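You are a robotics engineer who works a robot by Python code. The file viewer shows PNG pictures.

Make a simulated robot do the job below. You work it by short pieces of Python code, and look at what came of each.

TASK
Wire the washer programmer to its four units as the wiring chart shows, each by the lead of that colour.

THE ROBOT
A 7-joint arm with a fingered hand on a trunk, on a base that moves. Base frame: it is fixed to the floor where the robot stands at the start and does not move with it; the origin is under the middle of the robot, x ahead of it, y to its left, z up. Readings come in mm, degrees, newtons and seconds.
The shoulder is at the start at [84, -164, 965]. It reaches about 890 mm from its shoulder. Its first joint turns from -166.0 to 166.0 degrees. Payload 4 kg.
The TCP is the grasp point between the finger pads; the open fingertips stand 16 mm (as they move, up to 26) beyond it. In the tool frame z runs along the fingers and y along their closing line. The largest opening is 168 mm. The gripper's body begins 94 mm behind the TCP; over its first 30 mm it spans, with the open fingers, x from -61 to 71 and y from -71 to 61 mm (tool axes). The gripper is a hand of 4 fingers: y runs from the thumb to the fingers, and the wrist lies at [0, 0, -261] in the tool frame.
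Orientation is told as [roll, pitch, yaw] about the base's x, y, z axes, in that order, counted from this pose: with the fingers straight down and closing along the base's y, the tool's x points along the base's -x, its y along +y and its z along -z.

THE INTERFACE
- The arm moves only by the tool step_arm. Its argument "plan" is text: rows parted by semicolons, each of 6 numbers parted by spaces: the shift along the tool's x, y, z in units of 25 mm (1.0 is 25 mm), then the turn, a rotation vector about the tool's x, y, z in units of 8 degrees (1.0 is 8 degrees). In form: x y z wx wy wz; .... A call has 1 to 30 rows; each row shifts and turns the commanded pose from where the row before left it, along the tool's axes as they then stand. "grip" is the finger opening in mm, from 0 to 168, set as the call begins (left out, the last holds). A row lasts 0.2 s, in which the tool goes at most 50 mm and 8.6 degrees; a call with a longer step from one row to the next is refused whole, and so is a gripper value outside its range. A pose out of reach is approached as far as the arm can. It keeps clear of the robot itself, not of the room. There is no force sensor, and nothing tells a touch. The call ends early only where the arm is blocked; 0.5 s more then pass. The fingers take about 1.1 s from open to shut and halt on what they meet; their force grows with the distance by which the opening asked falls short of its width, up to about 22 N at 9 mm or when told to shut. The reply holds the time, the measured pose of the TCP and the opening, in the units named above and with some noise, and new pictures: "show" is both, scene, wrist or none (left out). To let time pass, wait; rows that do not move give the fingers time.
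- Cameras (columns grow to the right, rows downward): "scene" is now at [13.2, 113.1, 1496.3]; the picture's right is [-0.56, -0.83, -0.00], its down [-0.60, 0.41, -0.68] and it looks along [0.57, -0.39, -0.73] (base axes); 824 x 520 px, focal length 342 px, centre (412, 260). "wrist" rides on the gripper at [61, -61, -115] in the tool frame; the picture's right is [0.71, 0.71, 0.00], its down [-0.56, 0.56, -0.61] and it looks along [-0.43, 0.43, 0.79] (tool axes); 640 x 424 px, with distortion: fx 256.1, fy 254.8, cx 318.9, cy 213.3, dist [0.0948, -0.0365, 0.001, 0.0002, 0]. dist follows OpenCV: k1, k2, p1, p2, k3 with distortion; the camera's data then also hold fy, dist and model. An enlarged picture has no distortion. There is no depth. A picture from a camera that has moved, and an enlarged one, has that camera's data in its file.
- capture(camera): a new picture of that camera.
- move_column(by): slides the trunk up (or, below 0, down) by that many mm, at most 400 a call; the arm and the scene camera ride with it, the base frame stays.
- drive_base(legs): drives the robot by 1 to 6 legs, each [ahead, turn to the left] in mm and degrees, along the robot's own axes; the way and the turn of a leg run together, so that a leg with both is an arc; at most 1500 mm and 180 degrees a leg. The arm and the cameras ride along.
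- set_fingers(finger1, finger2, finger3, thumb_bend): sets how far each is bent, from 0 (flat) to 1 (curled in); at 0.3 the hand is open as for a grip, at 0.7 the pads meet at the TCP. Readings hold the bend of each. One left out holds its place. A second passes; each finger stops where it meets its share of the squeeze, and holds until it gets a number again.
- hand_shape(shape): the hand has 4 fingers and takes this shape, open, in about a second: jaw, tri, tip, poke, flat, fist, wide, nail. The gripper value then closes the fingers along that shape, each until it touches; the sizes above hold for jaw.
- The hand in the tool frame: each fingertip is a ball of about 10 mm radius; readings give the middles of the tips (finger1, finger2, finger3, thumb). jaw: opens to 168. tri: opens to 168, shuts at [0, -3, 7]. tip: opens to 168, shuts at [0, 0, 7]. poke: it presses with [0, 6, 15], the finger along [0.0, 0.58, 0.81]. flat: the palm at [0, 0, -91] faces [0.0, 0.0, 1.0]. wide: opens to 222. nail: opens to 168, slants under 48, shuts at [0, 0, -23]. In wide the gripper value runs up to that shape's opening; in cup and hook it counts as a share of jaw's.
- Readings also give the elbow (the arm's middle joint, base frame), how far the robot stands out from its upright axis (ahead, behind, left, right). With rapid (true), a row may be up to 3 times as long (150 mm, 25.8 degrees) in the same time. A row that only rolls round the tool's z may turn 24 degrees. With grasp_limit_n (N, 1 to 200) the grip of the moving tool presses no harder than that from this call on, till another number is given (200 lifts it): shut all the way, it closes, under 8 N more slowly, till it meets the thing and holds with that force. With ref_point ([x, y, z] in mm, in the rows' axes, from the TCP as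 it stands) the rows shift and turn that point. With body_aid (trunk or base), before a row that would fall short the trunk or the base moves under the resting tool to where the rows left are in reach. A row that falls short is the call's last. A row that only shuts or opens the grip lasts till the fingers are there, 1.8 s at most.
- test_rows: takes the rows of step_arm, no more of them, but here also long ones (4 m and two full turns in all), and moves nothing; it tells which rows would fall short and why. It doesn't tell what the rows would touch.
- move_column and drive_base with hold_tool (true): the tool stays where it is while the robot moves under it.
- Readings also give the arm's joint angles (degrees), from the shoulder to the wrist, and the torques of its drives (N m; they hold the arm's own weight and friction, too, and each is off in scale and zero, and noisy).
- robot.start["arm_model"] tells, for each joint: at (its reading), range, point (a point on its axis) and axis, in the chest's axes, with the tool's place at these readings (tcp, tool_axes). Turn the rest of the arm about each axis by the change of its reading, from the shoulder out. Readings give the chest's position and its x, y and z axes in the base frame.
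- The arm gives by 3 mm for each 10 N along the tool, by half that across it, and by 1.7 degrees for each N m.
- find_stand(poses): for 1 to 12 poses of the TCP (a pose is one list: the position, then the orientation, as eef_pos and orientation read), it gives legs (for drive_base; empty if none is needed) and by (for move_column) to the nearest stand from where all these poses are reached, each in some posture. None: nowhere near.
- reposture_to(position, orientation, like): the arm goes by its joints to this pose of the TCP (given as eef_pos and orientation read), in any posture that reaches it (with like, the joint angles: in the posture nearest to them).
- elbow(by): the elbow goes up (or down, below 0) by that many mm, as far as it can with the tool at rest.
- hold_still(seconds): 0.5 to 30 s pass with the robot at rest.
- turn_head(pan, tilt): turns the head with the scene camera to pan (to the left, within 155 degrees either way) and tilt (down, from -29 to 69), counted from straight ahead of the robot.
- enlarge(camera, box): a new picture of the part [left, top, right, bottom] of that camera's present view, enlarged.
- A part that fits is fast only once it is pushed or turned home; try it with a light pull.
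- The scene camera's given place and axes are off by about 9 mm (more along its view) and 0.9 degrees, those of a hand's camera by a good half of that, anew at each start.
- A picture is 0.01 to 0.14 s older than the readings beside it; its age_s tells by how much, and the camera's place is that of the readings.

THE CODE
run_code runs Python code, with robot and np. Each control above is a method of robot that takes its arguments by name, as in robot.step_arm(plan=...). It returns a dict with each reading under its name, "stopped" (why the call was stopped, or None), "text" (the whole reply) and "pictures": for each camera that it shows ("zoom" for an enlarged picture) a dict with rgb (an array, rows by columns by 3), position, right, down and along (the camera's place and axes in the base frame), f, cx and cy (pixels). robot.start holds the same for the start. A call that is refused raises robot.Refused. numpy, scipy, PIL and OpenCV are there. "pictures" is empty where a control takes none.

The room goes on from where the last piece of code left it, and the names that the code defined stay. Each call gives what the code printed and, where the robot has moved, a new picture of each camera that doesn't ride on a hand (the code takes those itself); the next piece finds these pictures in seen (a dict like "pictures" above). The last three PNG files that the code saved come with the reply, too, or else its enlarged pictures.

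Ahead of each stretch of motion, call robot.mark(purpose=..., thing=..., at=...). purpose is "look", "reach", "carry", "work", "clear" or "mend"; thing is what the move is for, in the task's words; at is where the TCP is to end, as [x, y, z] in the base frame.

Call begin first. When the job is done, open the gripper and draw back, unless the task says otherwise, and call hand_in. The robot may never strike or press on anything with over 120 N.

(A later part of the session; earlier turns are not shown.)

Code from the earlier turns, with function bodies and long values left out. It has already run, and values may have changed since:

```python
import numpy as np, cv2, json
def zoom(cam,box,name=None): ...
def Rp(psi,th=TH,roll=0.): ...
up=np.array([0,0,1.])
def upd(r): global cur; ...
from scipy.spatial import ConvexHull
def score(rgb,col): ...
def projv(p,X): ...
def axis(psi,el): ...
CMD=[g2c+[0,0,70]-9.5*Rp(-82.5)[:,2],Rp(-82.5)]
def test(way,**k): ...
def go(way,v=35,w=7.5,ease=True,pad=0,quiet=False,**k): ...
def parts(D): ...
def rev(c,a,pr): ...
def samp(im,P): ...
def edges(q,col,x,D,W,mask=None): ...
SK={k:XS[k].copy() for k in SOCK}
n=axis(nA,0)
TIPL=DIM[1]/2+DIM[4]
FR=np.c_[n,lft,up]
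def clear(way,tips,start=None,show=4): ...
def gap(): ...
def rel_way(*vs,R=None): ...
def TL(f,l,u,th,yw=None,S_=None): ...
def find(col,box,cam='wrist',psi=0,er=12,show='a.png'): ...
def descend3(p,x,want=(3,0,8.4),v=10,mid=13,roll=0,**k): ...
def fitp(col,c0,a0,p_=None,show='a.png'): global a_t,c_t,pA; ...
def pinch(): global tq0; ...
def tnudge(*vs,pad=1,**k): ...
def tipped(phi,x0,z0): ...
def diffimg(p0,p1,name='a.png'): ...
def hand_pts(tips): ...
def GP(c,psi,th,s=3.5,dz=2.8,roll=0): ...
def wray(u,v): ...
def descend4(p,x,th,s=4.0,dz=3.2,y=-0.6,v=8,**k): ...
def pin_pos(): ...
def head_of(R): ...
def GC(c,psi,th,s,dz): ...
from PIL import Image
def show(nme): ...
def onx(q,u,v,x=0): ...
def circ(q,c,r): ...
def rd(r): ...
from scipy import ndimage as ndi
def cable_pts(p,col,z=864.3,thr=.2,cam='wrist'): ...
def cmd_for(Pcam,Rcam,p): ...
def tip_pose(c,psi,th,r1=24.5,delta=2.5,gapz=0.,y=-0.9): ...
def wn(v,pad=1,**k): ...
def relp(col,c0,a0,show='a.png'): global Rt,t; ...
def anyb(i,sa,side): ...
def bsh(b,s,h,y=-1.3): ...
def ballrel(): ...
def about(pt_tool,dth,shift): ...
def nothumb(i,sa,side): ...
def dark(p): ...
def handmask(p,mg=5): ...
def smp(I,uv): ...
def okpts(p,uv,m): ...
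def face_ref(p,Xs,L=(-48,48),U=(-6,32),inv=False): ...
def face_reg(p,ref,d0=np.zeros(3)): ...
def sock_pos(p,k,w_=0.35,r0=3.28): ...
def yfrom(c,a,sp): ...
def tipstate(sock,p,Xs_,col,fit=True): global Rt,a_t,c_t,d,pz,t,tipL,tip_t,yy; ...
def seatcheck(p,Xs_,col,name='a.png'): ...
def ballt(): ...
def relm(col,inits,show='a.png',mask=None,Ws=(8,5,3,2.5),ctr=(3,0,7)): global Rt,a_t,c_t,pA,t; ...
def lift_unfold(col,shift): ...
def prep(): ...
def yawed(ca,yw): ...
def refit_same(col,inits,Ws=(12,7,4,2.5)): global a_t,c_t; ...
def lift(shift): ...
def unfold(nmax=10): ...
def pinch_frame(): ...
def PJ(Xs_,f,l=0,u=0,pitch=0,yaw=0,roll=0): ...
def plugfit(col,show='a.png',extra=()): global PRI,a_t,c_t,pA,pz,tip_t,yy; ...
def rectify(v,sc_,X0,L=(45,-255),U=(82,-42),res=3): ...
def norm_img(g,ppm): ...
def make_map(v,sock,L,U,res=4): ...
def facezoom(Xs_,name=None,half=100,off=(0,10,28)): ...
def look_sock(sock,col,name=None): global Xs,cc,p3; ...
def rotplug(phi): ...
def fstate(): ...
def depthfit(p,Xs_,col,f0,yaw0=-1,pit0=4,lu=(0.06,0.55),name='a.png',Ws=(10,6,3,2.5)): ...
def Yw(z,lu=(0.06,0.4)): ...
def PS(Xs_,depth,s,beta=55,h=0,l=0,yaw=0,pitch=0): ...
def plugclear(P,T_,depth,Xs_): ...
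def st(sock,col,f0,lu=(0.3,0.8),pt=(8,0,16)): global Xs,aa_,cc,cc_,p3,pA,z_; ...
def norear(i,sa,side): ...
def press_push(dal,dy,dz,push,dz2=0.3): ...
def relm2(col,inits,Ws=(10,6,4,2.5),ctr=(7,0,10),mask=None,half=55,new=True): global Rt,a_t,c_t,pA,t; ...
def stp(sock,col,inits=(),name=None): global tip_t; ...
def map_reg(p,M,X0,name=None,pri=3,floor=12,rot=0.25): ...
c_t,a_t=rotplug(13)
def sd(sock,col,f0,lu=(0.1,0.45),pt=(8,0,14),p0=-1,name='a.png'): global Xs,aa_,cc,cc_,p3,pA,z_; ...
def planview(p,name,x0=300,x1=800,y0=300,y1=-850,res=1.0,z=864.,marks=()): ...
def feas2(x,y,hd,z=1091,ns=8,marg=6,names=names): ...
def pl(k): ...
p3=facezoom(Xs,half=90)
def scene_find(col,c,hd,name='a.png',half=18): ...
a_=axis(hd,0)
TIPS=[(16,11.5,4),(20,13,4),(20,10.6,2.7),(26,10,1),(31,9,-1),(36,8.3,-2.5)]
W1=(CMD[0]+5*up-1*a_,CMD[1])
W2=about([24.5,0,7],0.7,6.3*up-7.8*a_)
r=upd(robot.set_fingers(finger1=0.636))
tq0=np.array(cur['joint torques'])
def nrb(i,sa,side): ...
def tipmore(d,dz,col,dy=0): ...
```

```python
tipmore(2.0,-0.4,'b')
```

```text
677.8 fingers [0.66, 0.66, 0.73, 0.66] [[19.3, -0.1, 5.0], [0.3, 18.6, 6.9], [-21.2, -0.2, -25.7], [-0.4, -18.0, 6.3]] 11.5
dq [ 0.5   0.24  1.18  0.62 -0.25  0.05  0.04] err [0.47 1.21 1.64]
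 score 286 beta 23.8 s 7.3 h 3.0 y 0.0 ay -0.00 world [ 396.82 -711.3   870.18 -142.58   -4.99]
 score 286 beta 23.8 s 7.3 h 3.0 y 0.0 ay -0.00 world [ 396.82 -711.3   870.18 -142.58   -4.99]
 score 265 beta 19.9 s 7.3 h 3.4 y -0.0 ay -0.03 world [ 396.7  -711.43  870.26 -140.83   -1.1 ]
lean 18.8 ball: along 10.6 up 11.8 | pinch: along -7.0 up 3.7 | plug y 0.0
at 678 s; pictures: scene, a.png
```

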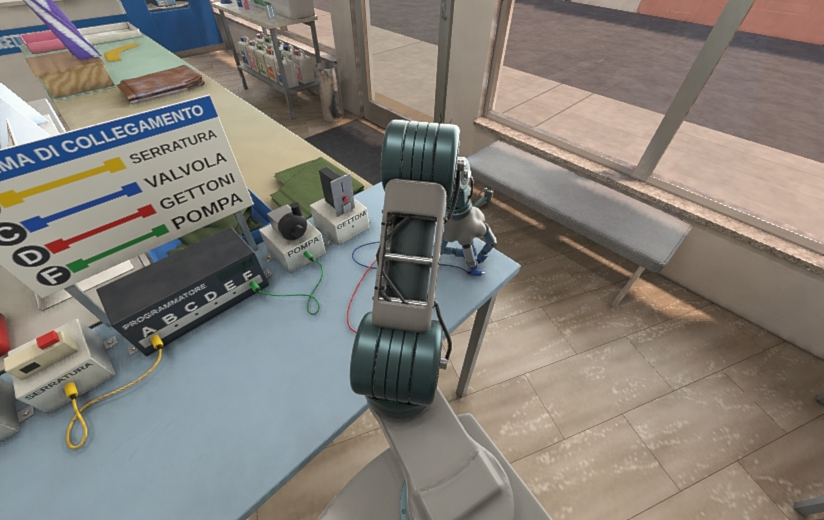

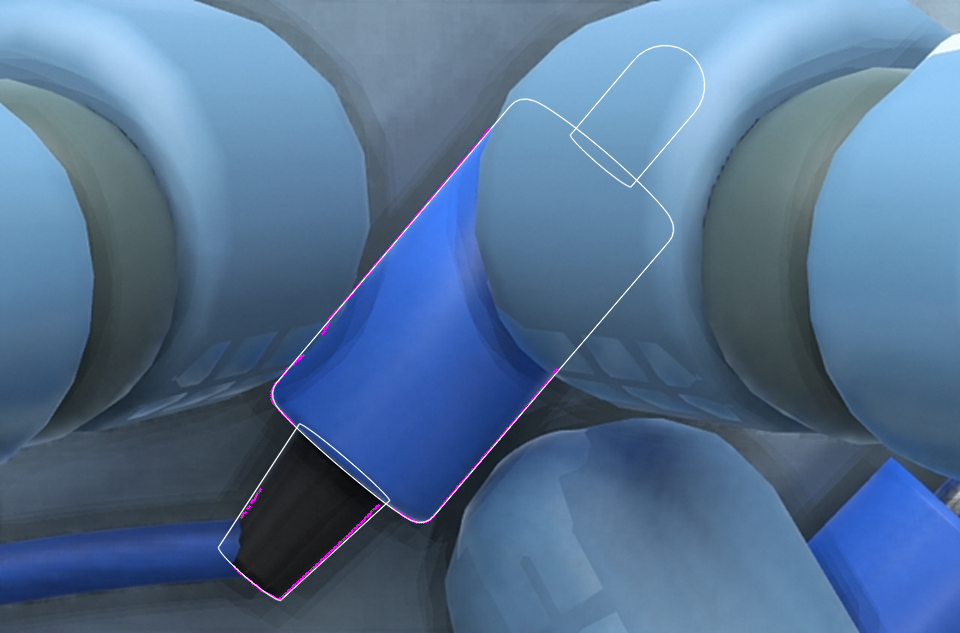

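```python
w=robot.capture(camera='wrist')['pictures']['wrist']
zoom('wrist',[170,130,410,330],'a.png'); zoom('scene',[440,238,504,284],'b.png')
```

```text
at 678 s; pictures: a.png, b.png
```

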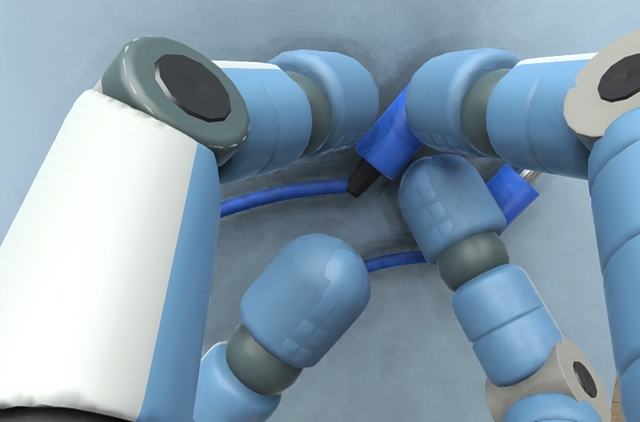

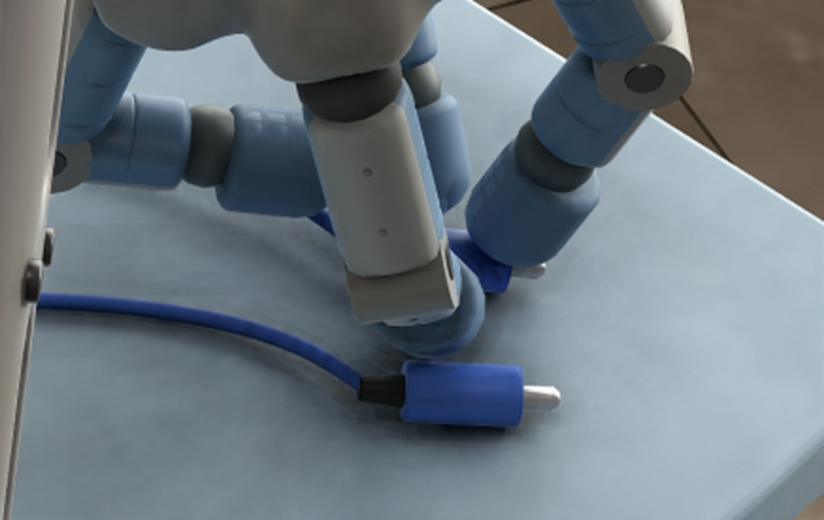

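```python
tipmore(1.3,-0.6,'b'); zoom('scene',[440,238,504,284],'b.png')
```

```text
678.3 fingers [0.66, 0.66, 0.73, 0.66] [[19.8, -0.5, 5.3], [0.3, 18.6, 6.9], [-21.2, -0.2, -25.7], [-0.4, -18.0, 6.3]] 12.0
dq [ 0.68  0.4   1.12  0.77 -0.24  0.09 -0.03] err [-0.5  -0.99  2.04]
 score 296 beta 26.9 s 6.5 h 0.6 y 0.1 ay -0.05 world [ 395.77 -713.94  873.6  -139.96   -8.06]
 score 295 beta 35.3 s 8.1 h -0.0 y 0.2 ay 0.01 world [ 394.55 -714.7   872.87 -143.47  -16.51]
 score 292 beta 35.0 s 8.0 h 0.0 y 0.2 ay 0.01 world [ 394.64 -714.62  872.89 -143.36  -16.26]
lean 18.8 ball: along 11.9 up 9.5 | pinch: along -6.3 up 1.5 | plug y 0.1
at 678 s; pictures: scene, a.png, b.png
```

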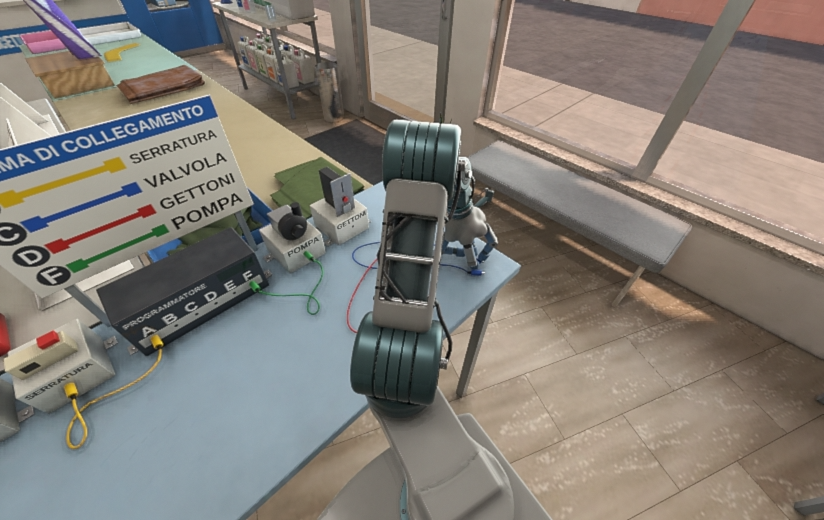

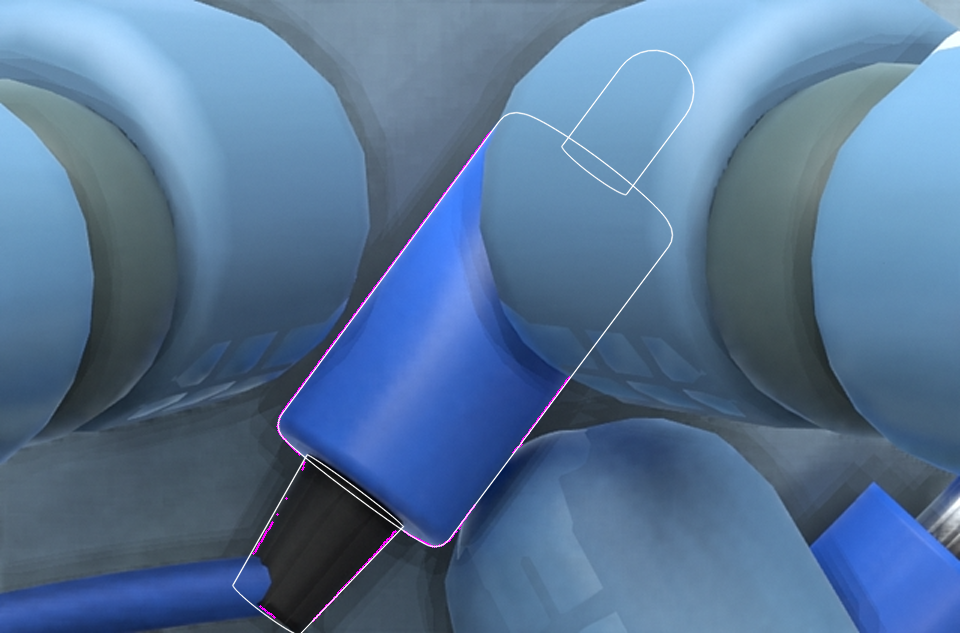

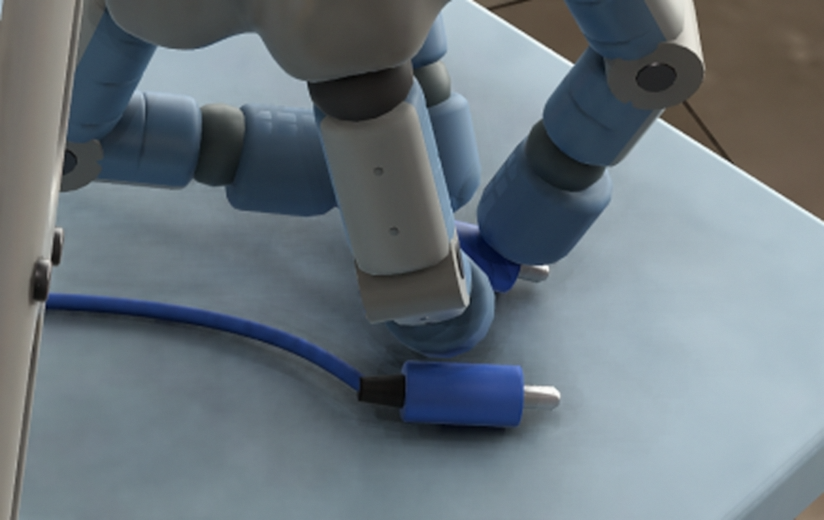

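```python
r=go([about([24.5,0,7],0,1.8*a_-0.1*up)],v=1.8,pad=1,quiet=True); rd(r); print('dq',np.array(r['joint torques'])-tq0,'err',np.array(r['eef_pos'])-CMD[0])
relm2('b',[bsh(b,s,h,0) for b,s,h in ((32,6.5,-0.3),(36,6,-1.5),(40,5.5,-2.7),(44,5,-3.5))],Ws=(12,7,4,2.5),mask=nrb,ctr=(4,0,7)); ballt()
zoom('scene',[440,238,504,284],'b.png')
```

```text
679.1 fingers [0.66, 0.66, 0.73, 0.66] [[19.8, -0.5, 5.3], [0.3, 18.6, 6.9], [-21.2, -0.2, -25.7], [-0.4, -18.0, 6.3]] 12.1
dq [ 0.46  0.19  1.01  0.89 -0.2   0.14  0.  ] err [-1.57  0.8   1.94]
 score 294 beta 32.7 s 5.8 h -1.4 y -0.4 ay -0.07 world [ 394.74 -713.57  874.27 -138.69  -13.89]
 score 294 beta 32.7 s 5.8 h -1.4 y -0.4 ay -0.07 world [ 394.74 -713.57  874.27 -138.69  -13.89]
 score 293 beta 32.8 s 5.8 h -1.4 y -0.4 ay -0.07 world [ 394.74 -713.57  874.28 -138.73  -14.  ]
lean 18.8 ball: along 12.2 up 8.0 | pinch: along -6.0 up 0.0 | plug y -0.4
at 679 s; pictures: scene, a.png, b.png
```

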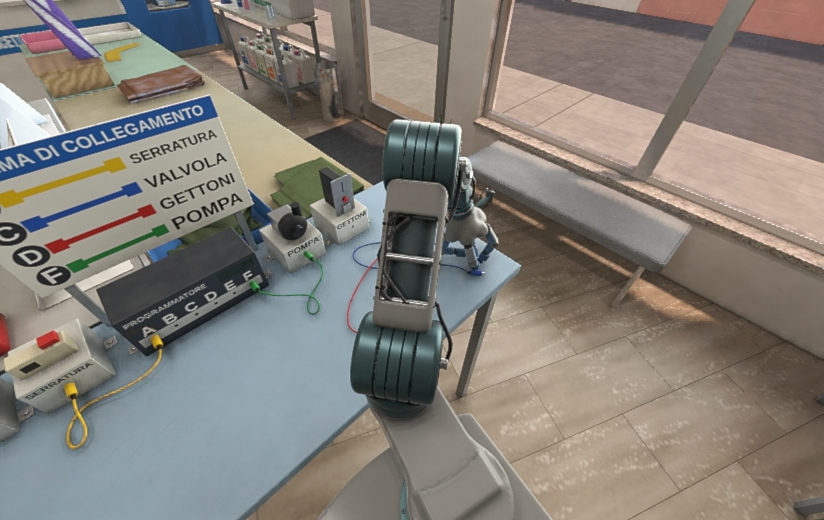

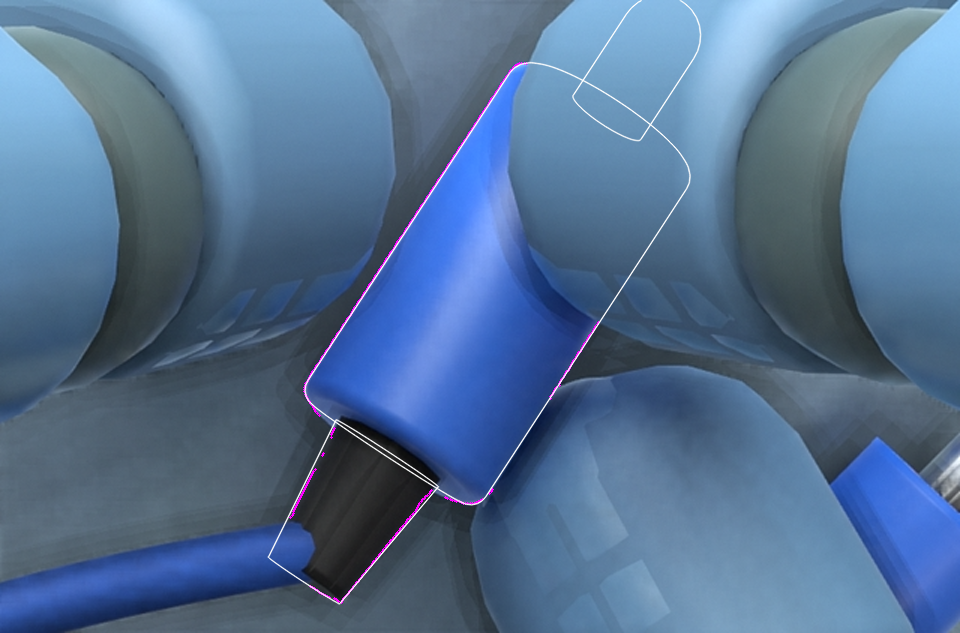

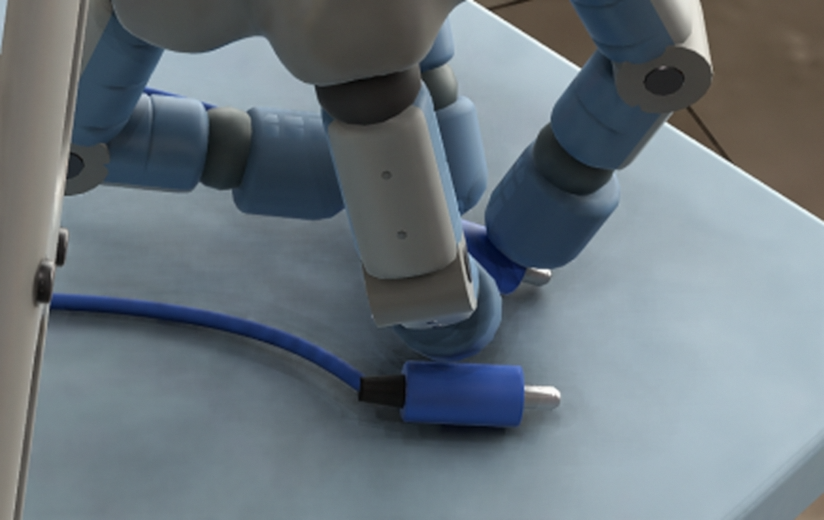

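```python
import inspect
edges_old=edges
def edges(q,col,x,D,W,mask=None):
    a=axis(x[3],x[4]); im=ndi.gaussian_filter(q['rgb'].astype(float),(.6,.6,0)); U=[projv(q,rev(x[:3],a,p)) for p in parts(D)]; H=[ConvexHull(u) for u in U]; out=[]
    A0,A1=projv(q,[x[:3],x[:3]+a]); ax=A1-A0; sc=q['f']/((x[:3]-q['position'])@q['along']); hh,ww=im.shape[:2]
    SC=score(q['rgb'],col); rearvis=(q['position']-(x[:3]-a*D[1]/2))@a<0
    for i in range(3):
        V=U[i][H[i].vertices]; V=np.vstack([V,V[:1]]); s=np.r_[0,np.cumsum(np.linalg.norm(np.diff(V,axis=0),axis=1))]; ss=np.arange(0,s[-1],1.5)
        P=np.c_[np.interp(ss,s,V[:,0]),np.interp(ss,s,V[:,1])]; E=H[i].equations; N=E[(P@E[:,:2].T+E[:,2]).argmax(1),:2]
        ok=(P[:,0]>8)&(P[:,0]<ww-8)&(P[:,1]>8)&(P[:,1]<hh-8)
        for j in range(3):
            if j==i or (rearvis and (i,j)==(2,0)) or (not rearvis and (i,j)==(0,2)): continue
            Ej=H[j].equations; ok&=(P@Ej[:,:2].T+Ej[:,2]).max(1)>3
        sa=(P-A0)@ax/(ax@ax); side=(P-A0)@np.array([-ax[1],ax[0]])/np.linalg.norm(ax)/sc
        if mask is not None: ok&=mask(i,sa,side)
        P,N=P[ok],N[ok]
        if not len(P): out.append(np.zeros((0,2))); continue
        T=np.c_[-N[:,1],N[:,0]]; d=np.arange(-W-4,W+4.01,.25); G=P[:,None]+d[None,:,None]*N[:,None]
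        pr=sum(samp(im,G+k*T[:,None]) for k in(-1,0,1))/3; df=pr[:,4:]-pr[:,:-4]; dd=d[2:-2]
        if i==0:
            cv={'g':[-.5,1,-.5],'y':[.5,.5,-1],'r':[1,-.5,-.5],'b':[-.5,-.5,1]}[col]; g=np.clip(-(df@np.array(cv)),0,None)*.8+np.linalg.norm(df,axis=2)*.4
        elif i==2: g=np.clip(df.mean(2),0,None)*1.7+np.clip(df@np.array({'g':[-.5,1,-.5],'y':[.5,.5,-1],'r':[1,-.5,-.5],'b':[-.5,-.5,1]}[col]),0,None)*.5
        else: g=np.linalg.norm(df,axis=2)
        g2=g*(np.abs(dd)<=W); j=g2.argmax(1); res=[]
        for m in range(len(P)):
            k=j[m]
            if g2[m,k]<3 or abs(dd[k])>W-.3: continue
            w_=np.clip(g[m]-g[m,k]*.5,0,None)*(np.abs(dd-dd[k])<2); e=(w_*dd).sum()/w_.sum(); pt=P[m]+e*N[m]
            io=np.array([pt-3.5*N[m],pt+3.5*N[m]]); ci,co=samp(im,io); si,so=ndi.map_coordinates(SC,[io[:,1]-.5,io[:,0]-.5],order=1,mode='nearest')
            if i==0 and (si<0.15 or so>si*.7): continue
            if i==2 and not(ci.mean()<55 and co.mean()>ci.mean()+8 and si<.15): continue
            res.append(pt)
        out.append(np.array(res).reshape(-1,2))
    return out
relm2('b',[bsh(b,s,h,0) for b,s,h in ((36,6,-1.5),(40,5.8,-2.2),(44,5,-3.5))],Ws=(8,5,3,2.5),mask=nrb,new=False); ballt()
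```

```text
score 314 beta 40.0 s 5.7 h -2.0 y -0.4 ay -0.01 world [ 394.7  -713.51  874.09 -141.85  -21.25]
 score 314 beta 40.0 s 5.7 h -2.0 y -0.4 ay -0.01 world [ 394.7  -713.51  874.09 -141.85  -21.25]
 score 314 beta 40.0 s 5.7 h -2.0 y -0.4 ay -0.01 world [ 394.7  -713.51  874.09 -141.85  -21.25]
lean 18.8 ball: along 12.2 up 8.2 | pinch: along -6.0 up 0.2 | plug y -0.4
at 679 s; pictures: a.png
```

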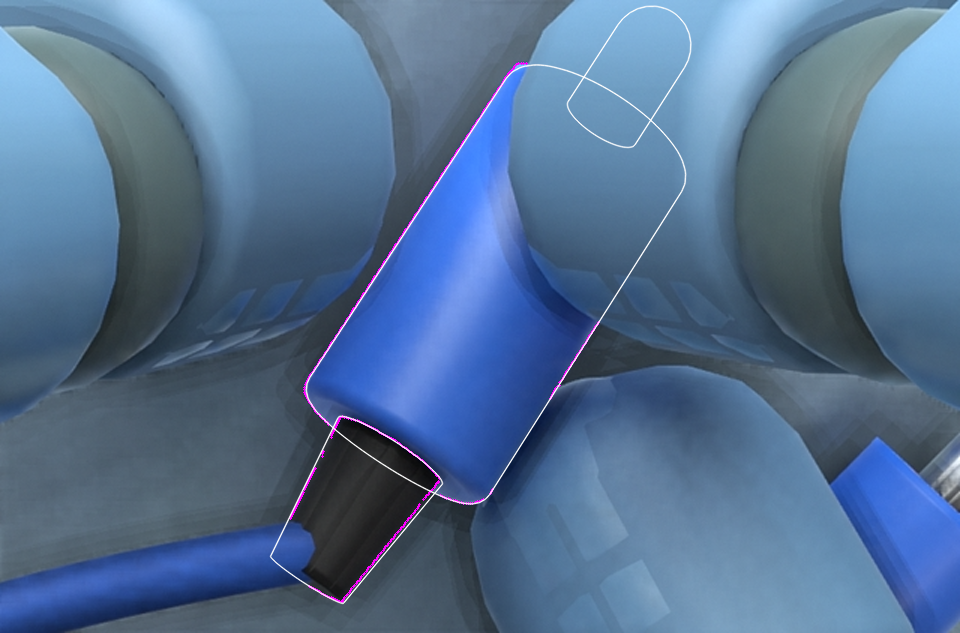

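```python
r=go([about([24.5,0,7],0,0.7*a_-0.8*up)],v=1.8,pad=1,quiet=True); rd(r); print('dq',np.array(r['joint torques'])-tq0,'err',np.array(r['eef_pos'])-CMD[0])
relm2('b',[bsh(b,s,h,-0.3) for b,s,h in ((40,5.7,-2),(43,5.3,-3),(46,5,-4))],Ws=(8,5,3,2.5),mask=nrb,ctr=(4,0,7)); ballt()
```

```text
679.6 fingers [0.65, 0.66, 0.73, 0.66] [[19.8, -0.5, 5.3], [0.3, 18.6, 6.9], [-21.2, -0.2, -25.7], [-0.4, -18.0, 6.3]] 12.2
dq [ 0.41 -0.07  1.08  0.71 -0.2   0.14 -0.02] err [-1.11  0.93  2.74]
 score 313 beta 41.8 s 5.4 h -2.4 y -0.3 ay -0.01 world [ 394.63 -713.74  874.41 -141.95  -23.  ]
 score 313 beta 41.8 s 5.4 h -2.4 y -0.3 ay -0.01 world [ 394.63 -713.74  874.41 -141.95  -23.  ]
 score 313 beta 41.8 s 5.4 h -2.4 y -0.3 ay -0.01 world [ 394.63 -713.74  874.41 -141.95  -23.  ]
lean 18.8 ball: along 12.3 up 7.9 | pinch: along -5.9 up -0.1 | plug y -0.3
at 680 s; pictures: scene, a.png
```

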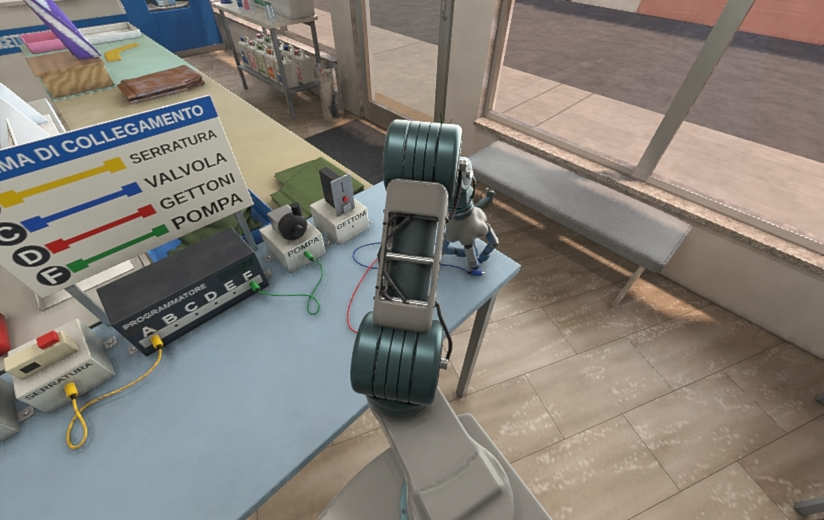

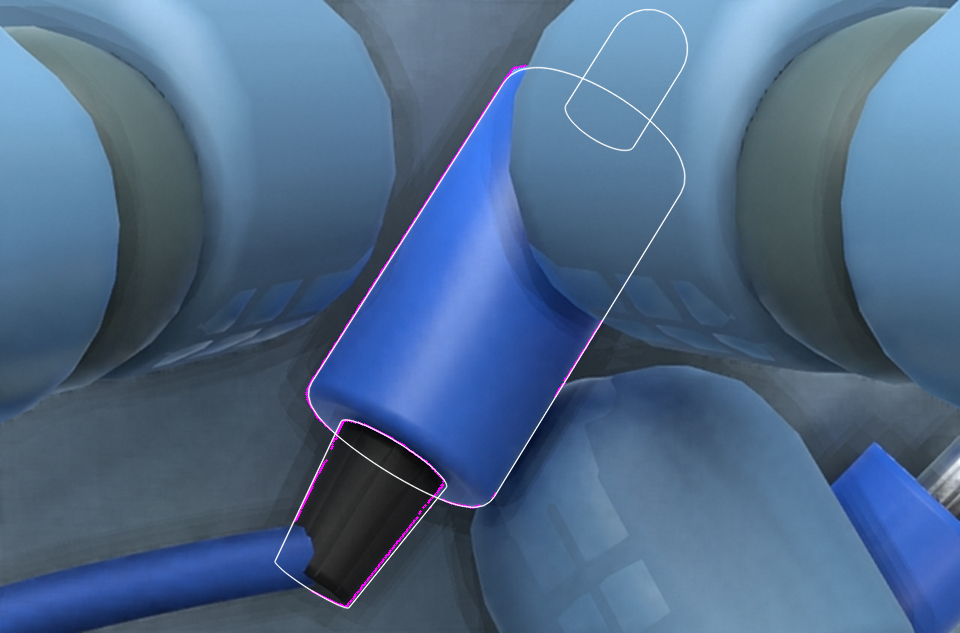

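```python
pinch(); rd(cur)
robot.mark(purpose='carry',thing='first blue plug to socket C',at=[float(v) for v in SK['C']-25*n])
if gap()<30.5 and abs(cur['fingertips'][1][1]+cur['fingertips'][3][1])<6:
    lift([6,3,26]); print(gap())
relm2('b',[yawed(bsh(b,s,h,y),yw) for b,s,h in ((41,6,-0.5),(45,5.5,-2)) for y,yw in ((0.3,0),(1.5,-3),(0.5,5))],Ws=(10,6,3,2.5),ctr=(4,0,7),mask=nrb)
```

```text
bend [0.65, 0.67, 0.73, 0.7] [-0.1 16.2  7. ] [ -0.4 -12.9   7.9] dist 29.1 dq [0.23 0.6  0.03 0.15 0.18 0.   0.01] None
680.6 fingers [0.65, 0.67, 0.73, 0.7] [[19.8, -0.5, 5.3], [-0.1, 16.2, 7.0], [-21.2, -0.2, -25.7], [-0.4, -12.9, 7.9]] 9.3
681.9 fingers [0.65, 0.66, 0.73, 0.7] [[20.8, 0.2, 5.1], [0.4, 16.9, 6.7], [-21.2, -0.2, -25.7], [0.0, -12.3, 7.8]] 9.7
29.223449488381757
 score 310 beta 43.0 s 6.2 h -0.8 y 1.5 ay -0.01 world [ 397.99 -711.48  896.56 -142.12  -24.4 ]
 score 310 beta 43.0 s 6.2 h -0.8 y 1.5 ay -0.01 world [ 397.99 -711.48  896.56 -142.12  -24.4 ]
 score 310 beta 43.0 s 6.2 h -0.8 y 1.5 ay -0.01 world [ 397.99 -711.48  896.56 -142.12  -24.4 ]
at 682 s; pictures: scene, a.png
```

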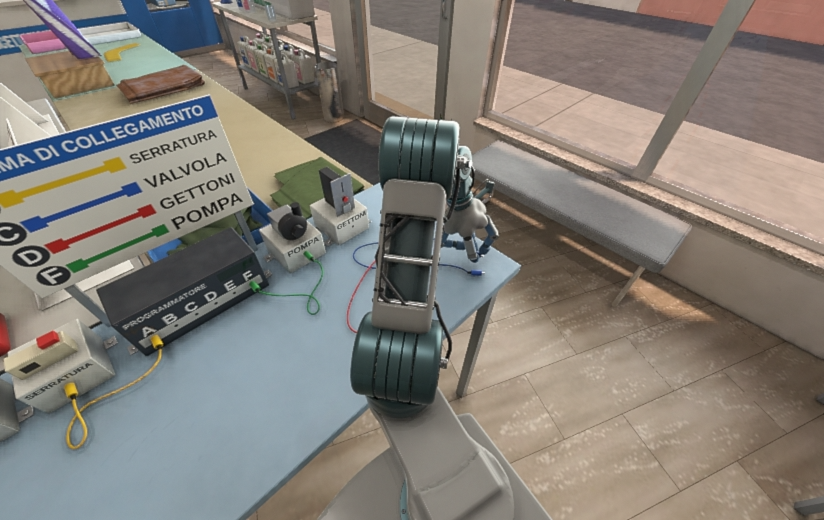

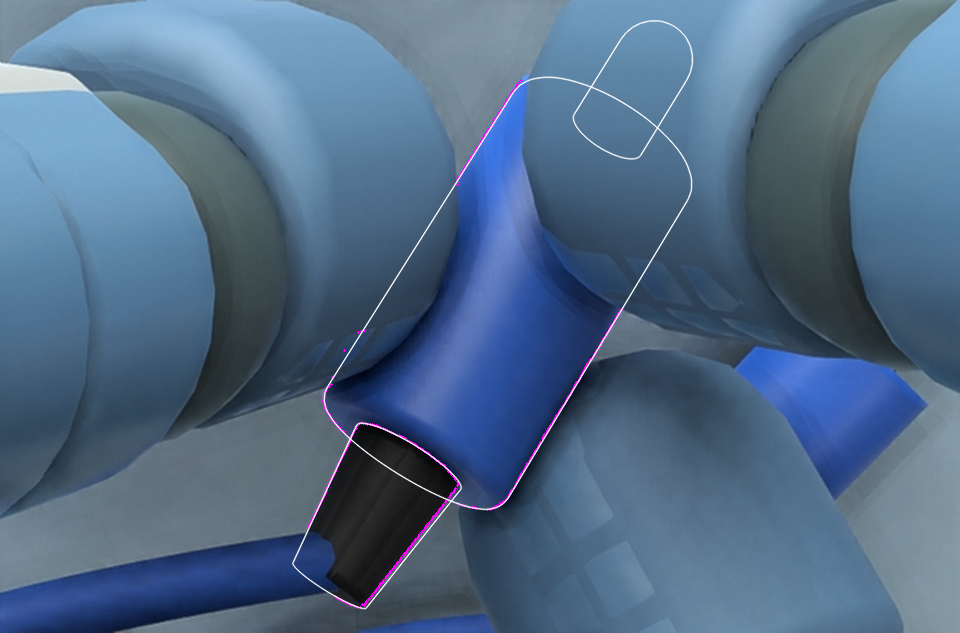

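```python
tip_t=c_t+TIPL*a_t; Xs=SK['C'].copy()
Pp=PJ(Xs,-24,0,2,pitch=-2); print(Pp[0],'lean',np.degrees(np.arccos(-Pp[1][2,2])))
way1=[(np.array([440,-725,925.]),Rp(-112,21)),(np.array([515,-715,938.]),Rp(-68,24)),(np.array([585,-645,942.]),Rp(-35,28)),(np.array([615,-520,942.]),Rp(-15,32)),(np.array([628,-380,940.]),Rp(-8,36))]
way2=[(np.array([645,-250,930.]),Rp(-6,41)),(np.array([668,-165,914.]),Pp[1]),Pp]
clear(way1+way2,(21,17,21,13)); test(way1+way2+[PS(SK['C'],5,6,44),PS(SK['C'],16,6,56)],v=45,w=8.5)
```

```text
[ 694.5 -145.7  906.1] lean 45.00721109618437
clear: [(15.5, 'table', 'f3tip', 1.0), (18.0, 'table', 'f3', 1.0), (28.1, 'prog', 'f1tip', 1.0), (30.5, 'prog', 'f1', 1.0)]
28 rows: every row is in reach
fingertips at the last pose, as now bent (base frame): [[751.0, -154.0, 917.0], [739.0, -170.0, 899.0], [702.0, -149.0, 900.0], [743.0, -142.0, 898.0]]
at 682 s; pictures: scene
```

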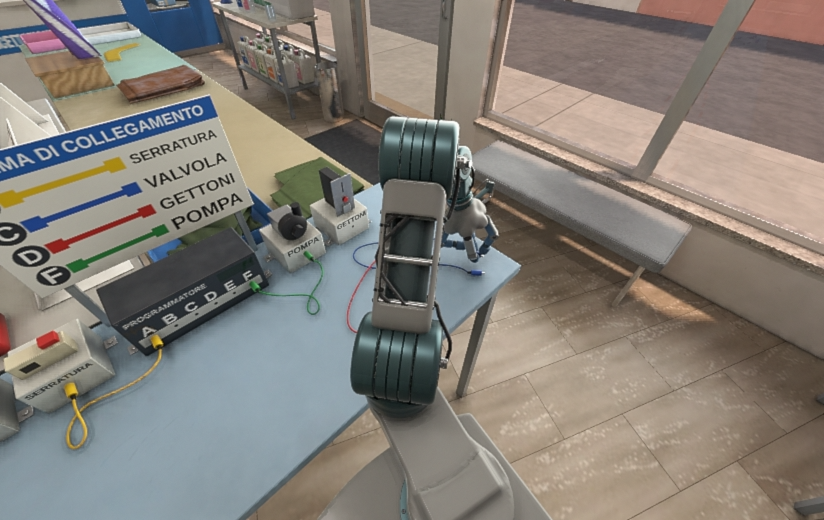

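```python
r=go(way1,v=30,w=6.5,pad=0); rd(r); print(gap())
relm2('b',[(c_t,a_t)]+[yawed(bsh(b,s,h,1.5),yw) for b,s,h in ((35,6.2,1.5),(48,6,-2)) for yw in (0,6,-6)],Ws=(10,6,3,2.5),ctr=(4,0,7),mask=nrb); tip_t=c_t+TIPL*a_t
zoom('scene',[300,190,530,335],'b.png')
```

```text
t 687.7 err [-0.1 -3.1 -0.5] [-0.18  0.43 -0.38] q [-11.7, 34.6, -4.5, 147.1, -16.8, 5.2, 66.4] 
 bend [0.65, 0.66, 0.73, 0.7] tips [0.4, 16.9, 6.7] [0.0, -12.3, 7.8] chest z 1090.1
687.7 fingers [0.65, 0.66, 0.73, 0.7] [[20.8, 0.2, 5.1], [0.4, 16.9, 6.7], [-21.2, -0.2, -25.7], [0.0, -12.3, 7.8]] 9.7
29.223449488381757
 score 232 beta 43.7 s 6.3 h -0.8 y 1.6 ay -0.00 world [ 636.45 -386.9   933.52   -8.39   -7.98]
 score 231 beta 43.7 s 6.3 h -0.8 y 1.6 ay -0.00 world [ 636.45 -386.89  933.53   -8.39   -7.99]
 score 231 beta 43.7 s 6.3 h -0.8 y 1.6 ay -0.00 world [ 636.45 -386.89  933.53   -8.39   -7.99]
at 688 s; pictures: scene, a.png, b.png
```

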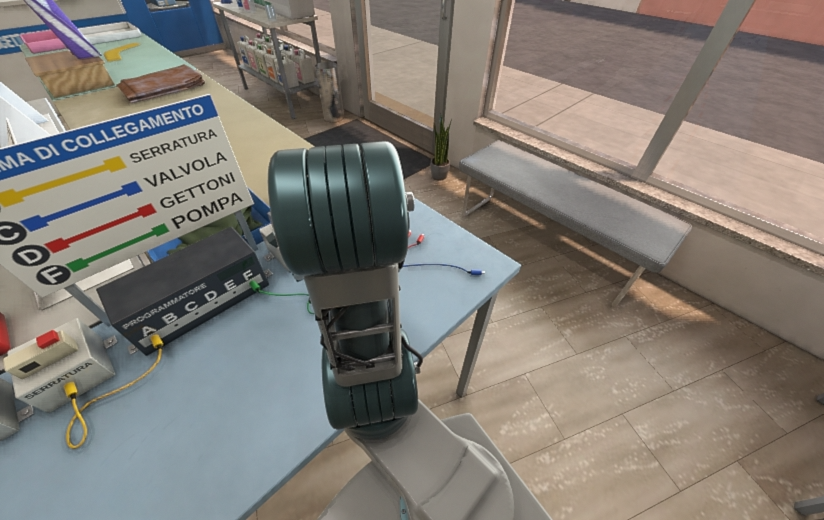

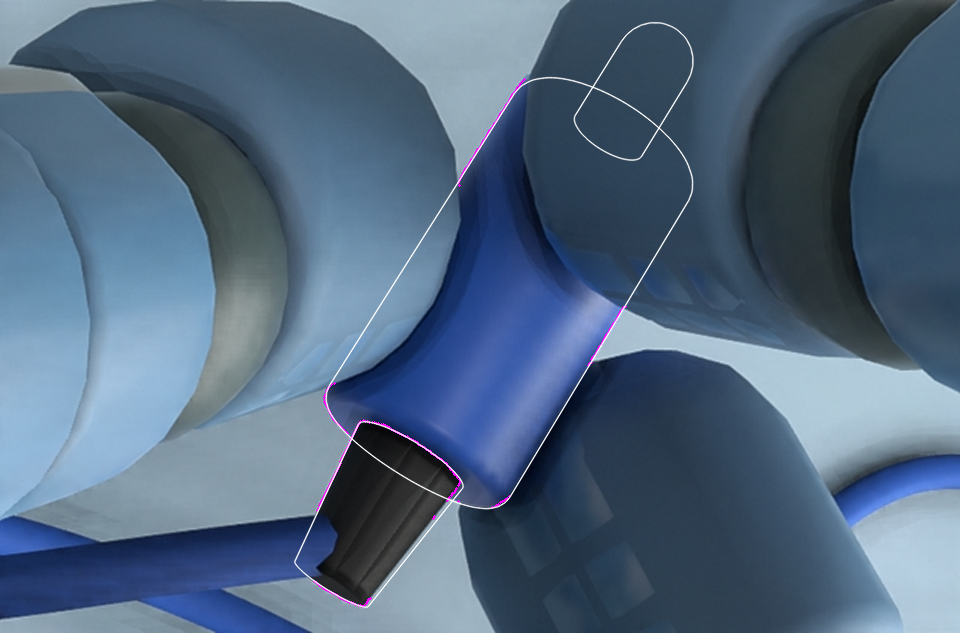

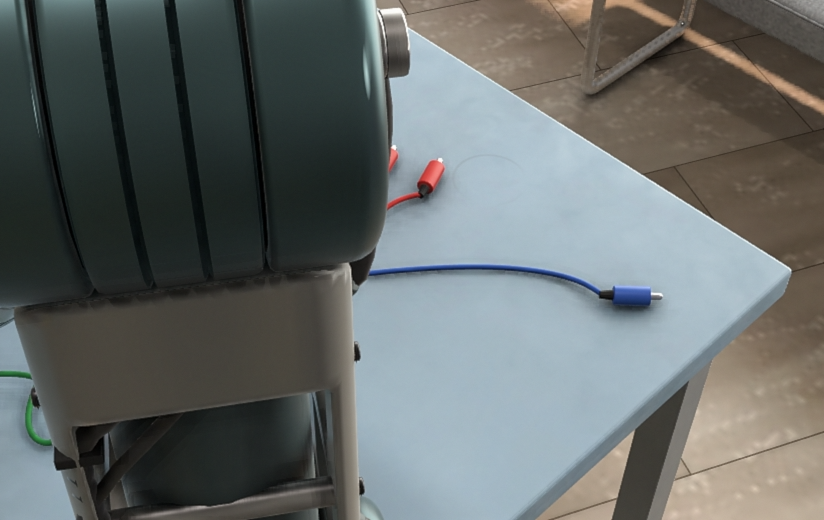

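```python
w=robot.capture(camera='wrist')['pictures']['wrist']; Image.fromarray(np.asarray(w['rgb']).astype(np.uint8)).resize((1280,848)).save('a.png')
```

```text
at 688 s; pictures: a.png
```

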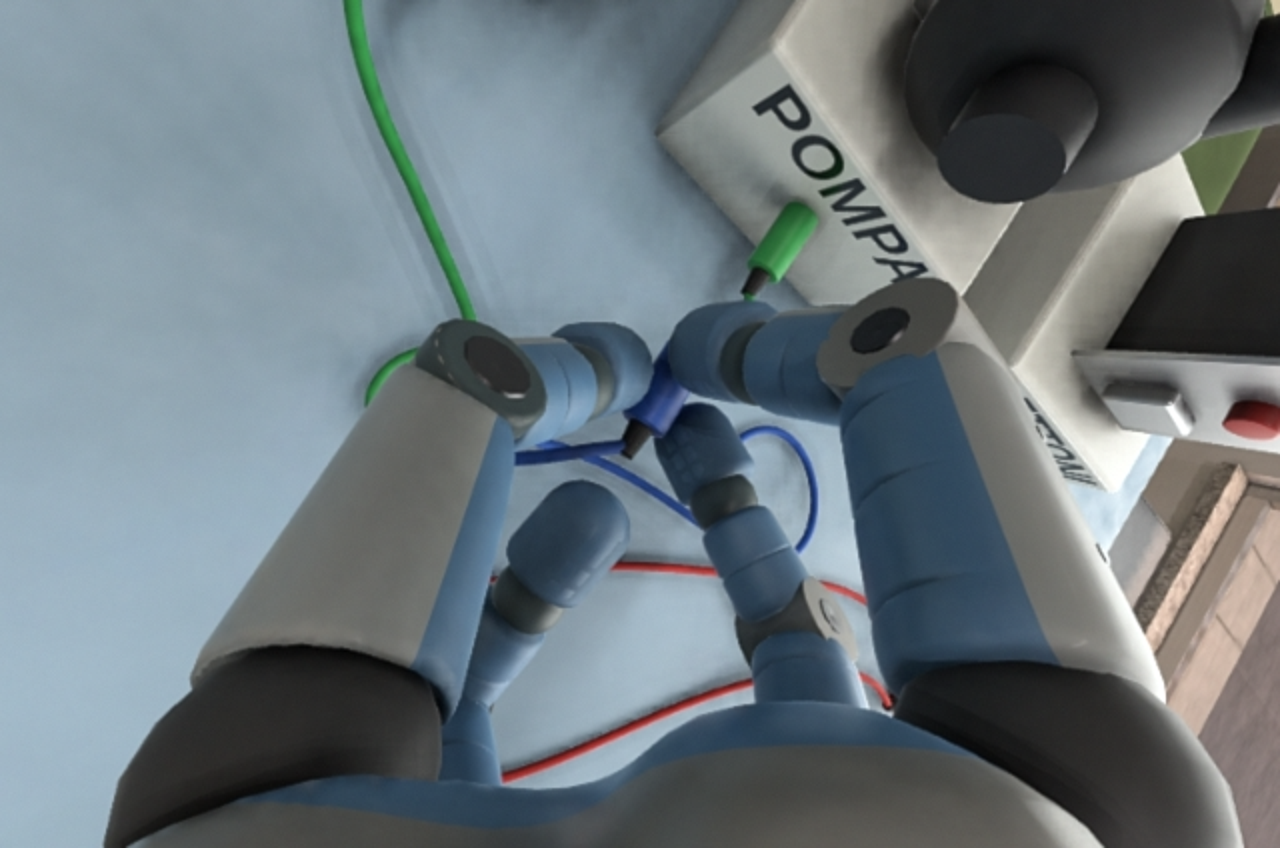

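```python
Pp=PJ(Xs,-24,0,2,pitch=-2)
way2=[(np.array([634,-320,1005.]),Rp(-7,38)),(np.array([645,-250,1020.]),Rp(-6,41)),(np.array([660,-185,975.]),Pp[1]),(np.array([674,-152,922.]),Pp[1]),Pp]
clear(way2,(21,17,21,13)); test(way2,v=24,w=6)
r=go(way2,v=24,w=6,pad=1); rd(r); print(gap())
relm2('b',[(c_t,a_t)]+[yawed(bsh(b,s,h,1.5),yw) for b,s,h in ((35,6.2,1.5),(48,6,-2)) for yw in (0,6,-6)],Ws=(10,6,3,2.5),ctr=(4,0,7),mask=nrb); tip_t=c_t+TIPL*a_t
look_sock('C','b','c.png')
zoom('scene',[270,190,530,354],'b.png')
```

```text
clear: [(15.4, 'table', 'f3tip', 1.0), (17.6, 'table', 'f3', 1.0), (28.4, 'prog', 'f1tip', 1.0), (31.1, 'prog', 'f1', 1.0)]
15 rows: every row is in reach
fingertips at the last pose, as now bent (base frame): [[715.0, -150.0, 916.0], [700.0, -165.0, 899.0], [664.0, -144.0, 908.0], [704.0, -136.0, 899.0]]
t 691.2 err [ 1.39 -3.48 -1.17] [ 0.1   0.4  -0.63] q [-70.1, 62.6, 19.9, 132.3, -2.6, -17.4, 89.0] 
 bend [0.65, 0.66, 0.73, 0.7] tips [0.4, 16.9, 6.7] [0.0, -12.3, 7.8] chest z 1089.2
691.2 fingers [0.65, 0.66, 0.73, 0.7] [[20.8, 0.2, 5.1], [0.4, 16.9, 6.7], [-21.2, -0.2, -25.7], [0.0, -12.3, 7.8]] 9.7
29.223449488381757
 score 253 beta 38.5 s 7.3 h 0.3 y 1.7 ay -0.07 world [ 708.67 -153.13  900.8    -2.47    6.96]
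 score 224 beta 43.8 s 6.5 h -0.9 y 1.4 ay -0.02 world [ 707.87 -152.75  901.35   -5.2     1.56]
 score 224 beta 43.8 s 6.5 h -0.9 y 1.4 ay -0.02 world [ 707.87 -152.75  901.35   -5.2     1.56]
map reg n 7492 corr 0.991 d [-0.2   1.18  0.41] rot [0.24 0.01 0.03]
PIN TIP rel C [-20.29  -4.57   2.19] yaw 3.1 nose-down -7.0  hand [-54.56  -4.02   3.89]
at 691 s; pictures: scene, a.png, c.png, b.png
```

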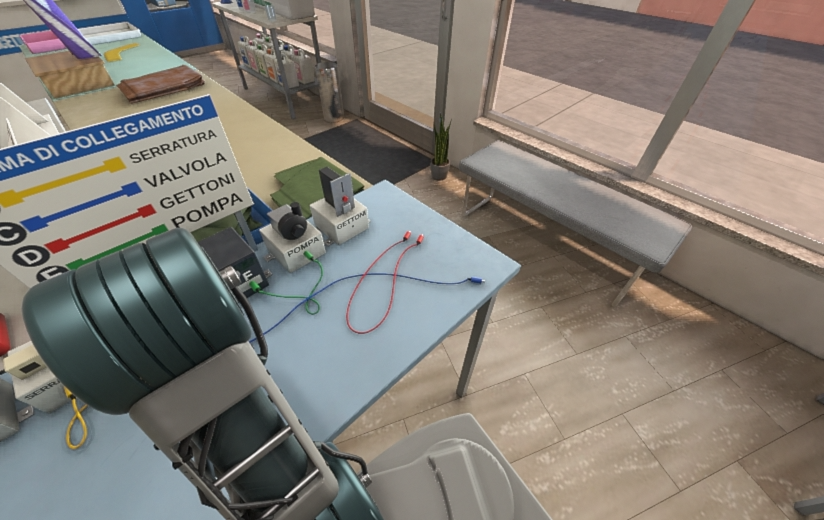

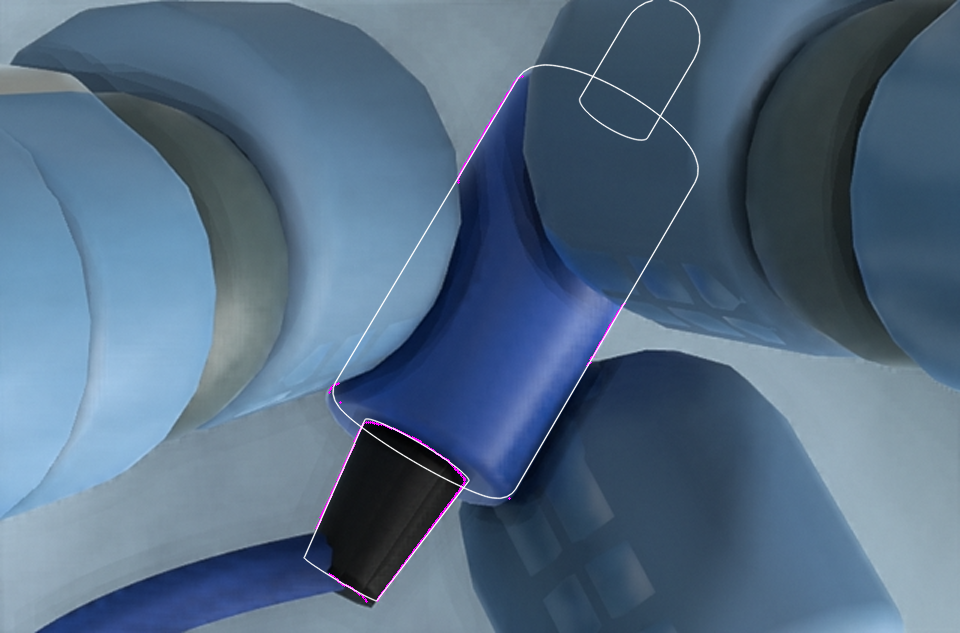

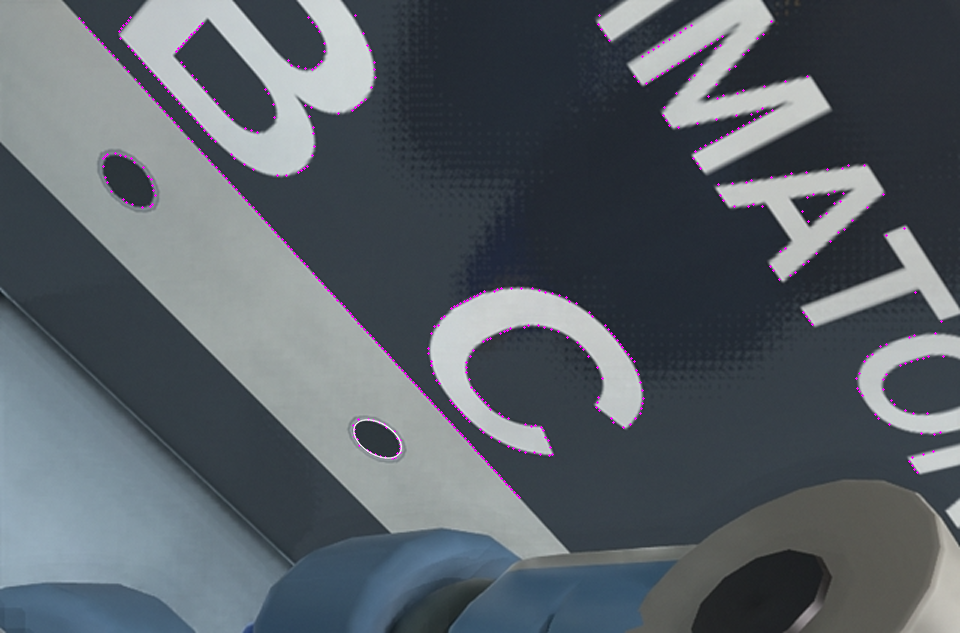

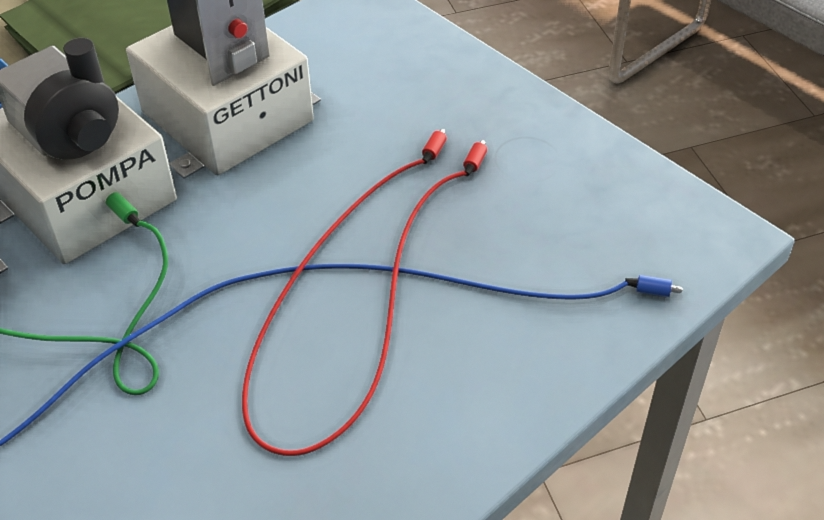

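```python
relm2('b',[yawed(bsh(43.8,6.4,-0.9,1.5),-0.7)],Ws=(3,2.5),mask=nrb,new=False); tip_t=c_t+TIPL*a_t
tipstate('C',p3,Xs,'b',fit=False)
W_=cmd_for(*PJ(Xs,-2.5,0.05,0.3,pitch=-2),p3)
r=go([(W_[0]-10*n,W_[1]),W_],v=6,pad=1,quiet=True); print('err',FR.T@(np.array(r['eef_pos'])-CMD[0]))
relm2('b',[(c_t,a_t)],Ws=(3.5,2.5),ctr=(4,0,7),mask=nrb); tip_t=c_t+TIPL*a_t
look_sock('C','b','c.png'); fstate()
```

```text
score 223 beta 43.8 s 6.5 h -0.9 y 1.4 ay -0.02 world [ 707.87 -152.75  901.35   -5.2     1.55]
PIN TIP rel C [-20.94  -5.32   0.65] yaw 0.4 nose-down -1.6  hand [-54.56  -4.02   3.89]
err [ 2.87 -2.48 -2.76]
 score 225 beta 43.9 s 6.2 h -2.0 y 0.8 ay -0.02 world [ 726.61 -147.    900.46   -4.87    2.16]
map reg n 5135 corr 0.984 d [0.28 0.86 0.02] rot [ 0.36 -0.08 -0.02]
PIN TIP rel C [-3.13  1.49 -0.02] yaw 0.7 nose-down -2.2  hand [-36.47   2.06   1.79]
fingers rel socket [array([-18.4,   1.3,  13.2]), array([-31.5, -14.8,  -3.1]), array([-69.7,   2.5,   4.4]), array([-30.7,  14.5,  -3.3])] {'f2': 26.8, 'f3': 17.2, 'th': 27.6, 'wrist': 92.3}
at 693 s; pictures: scene, a.png, c.png
```

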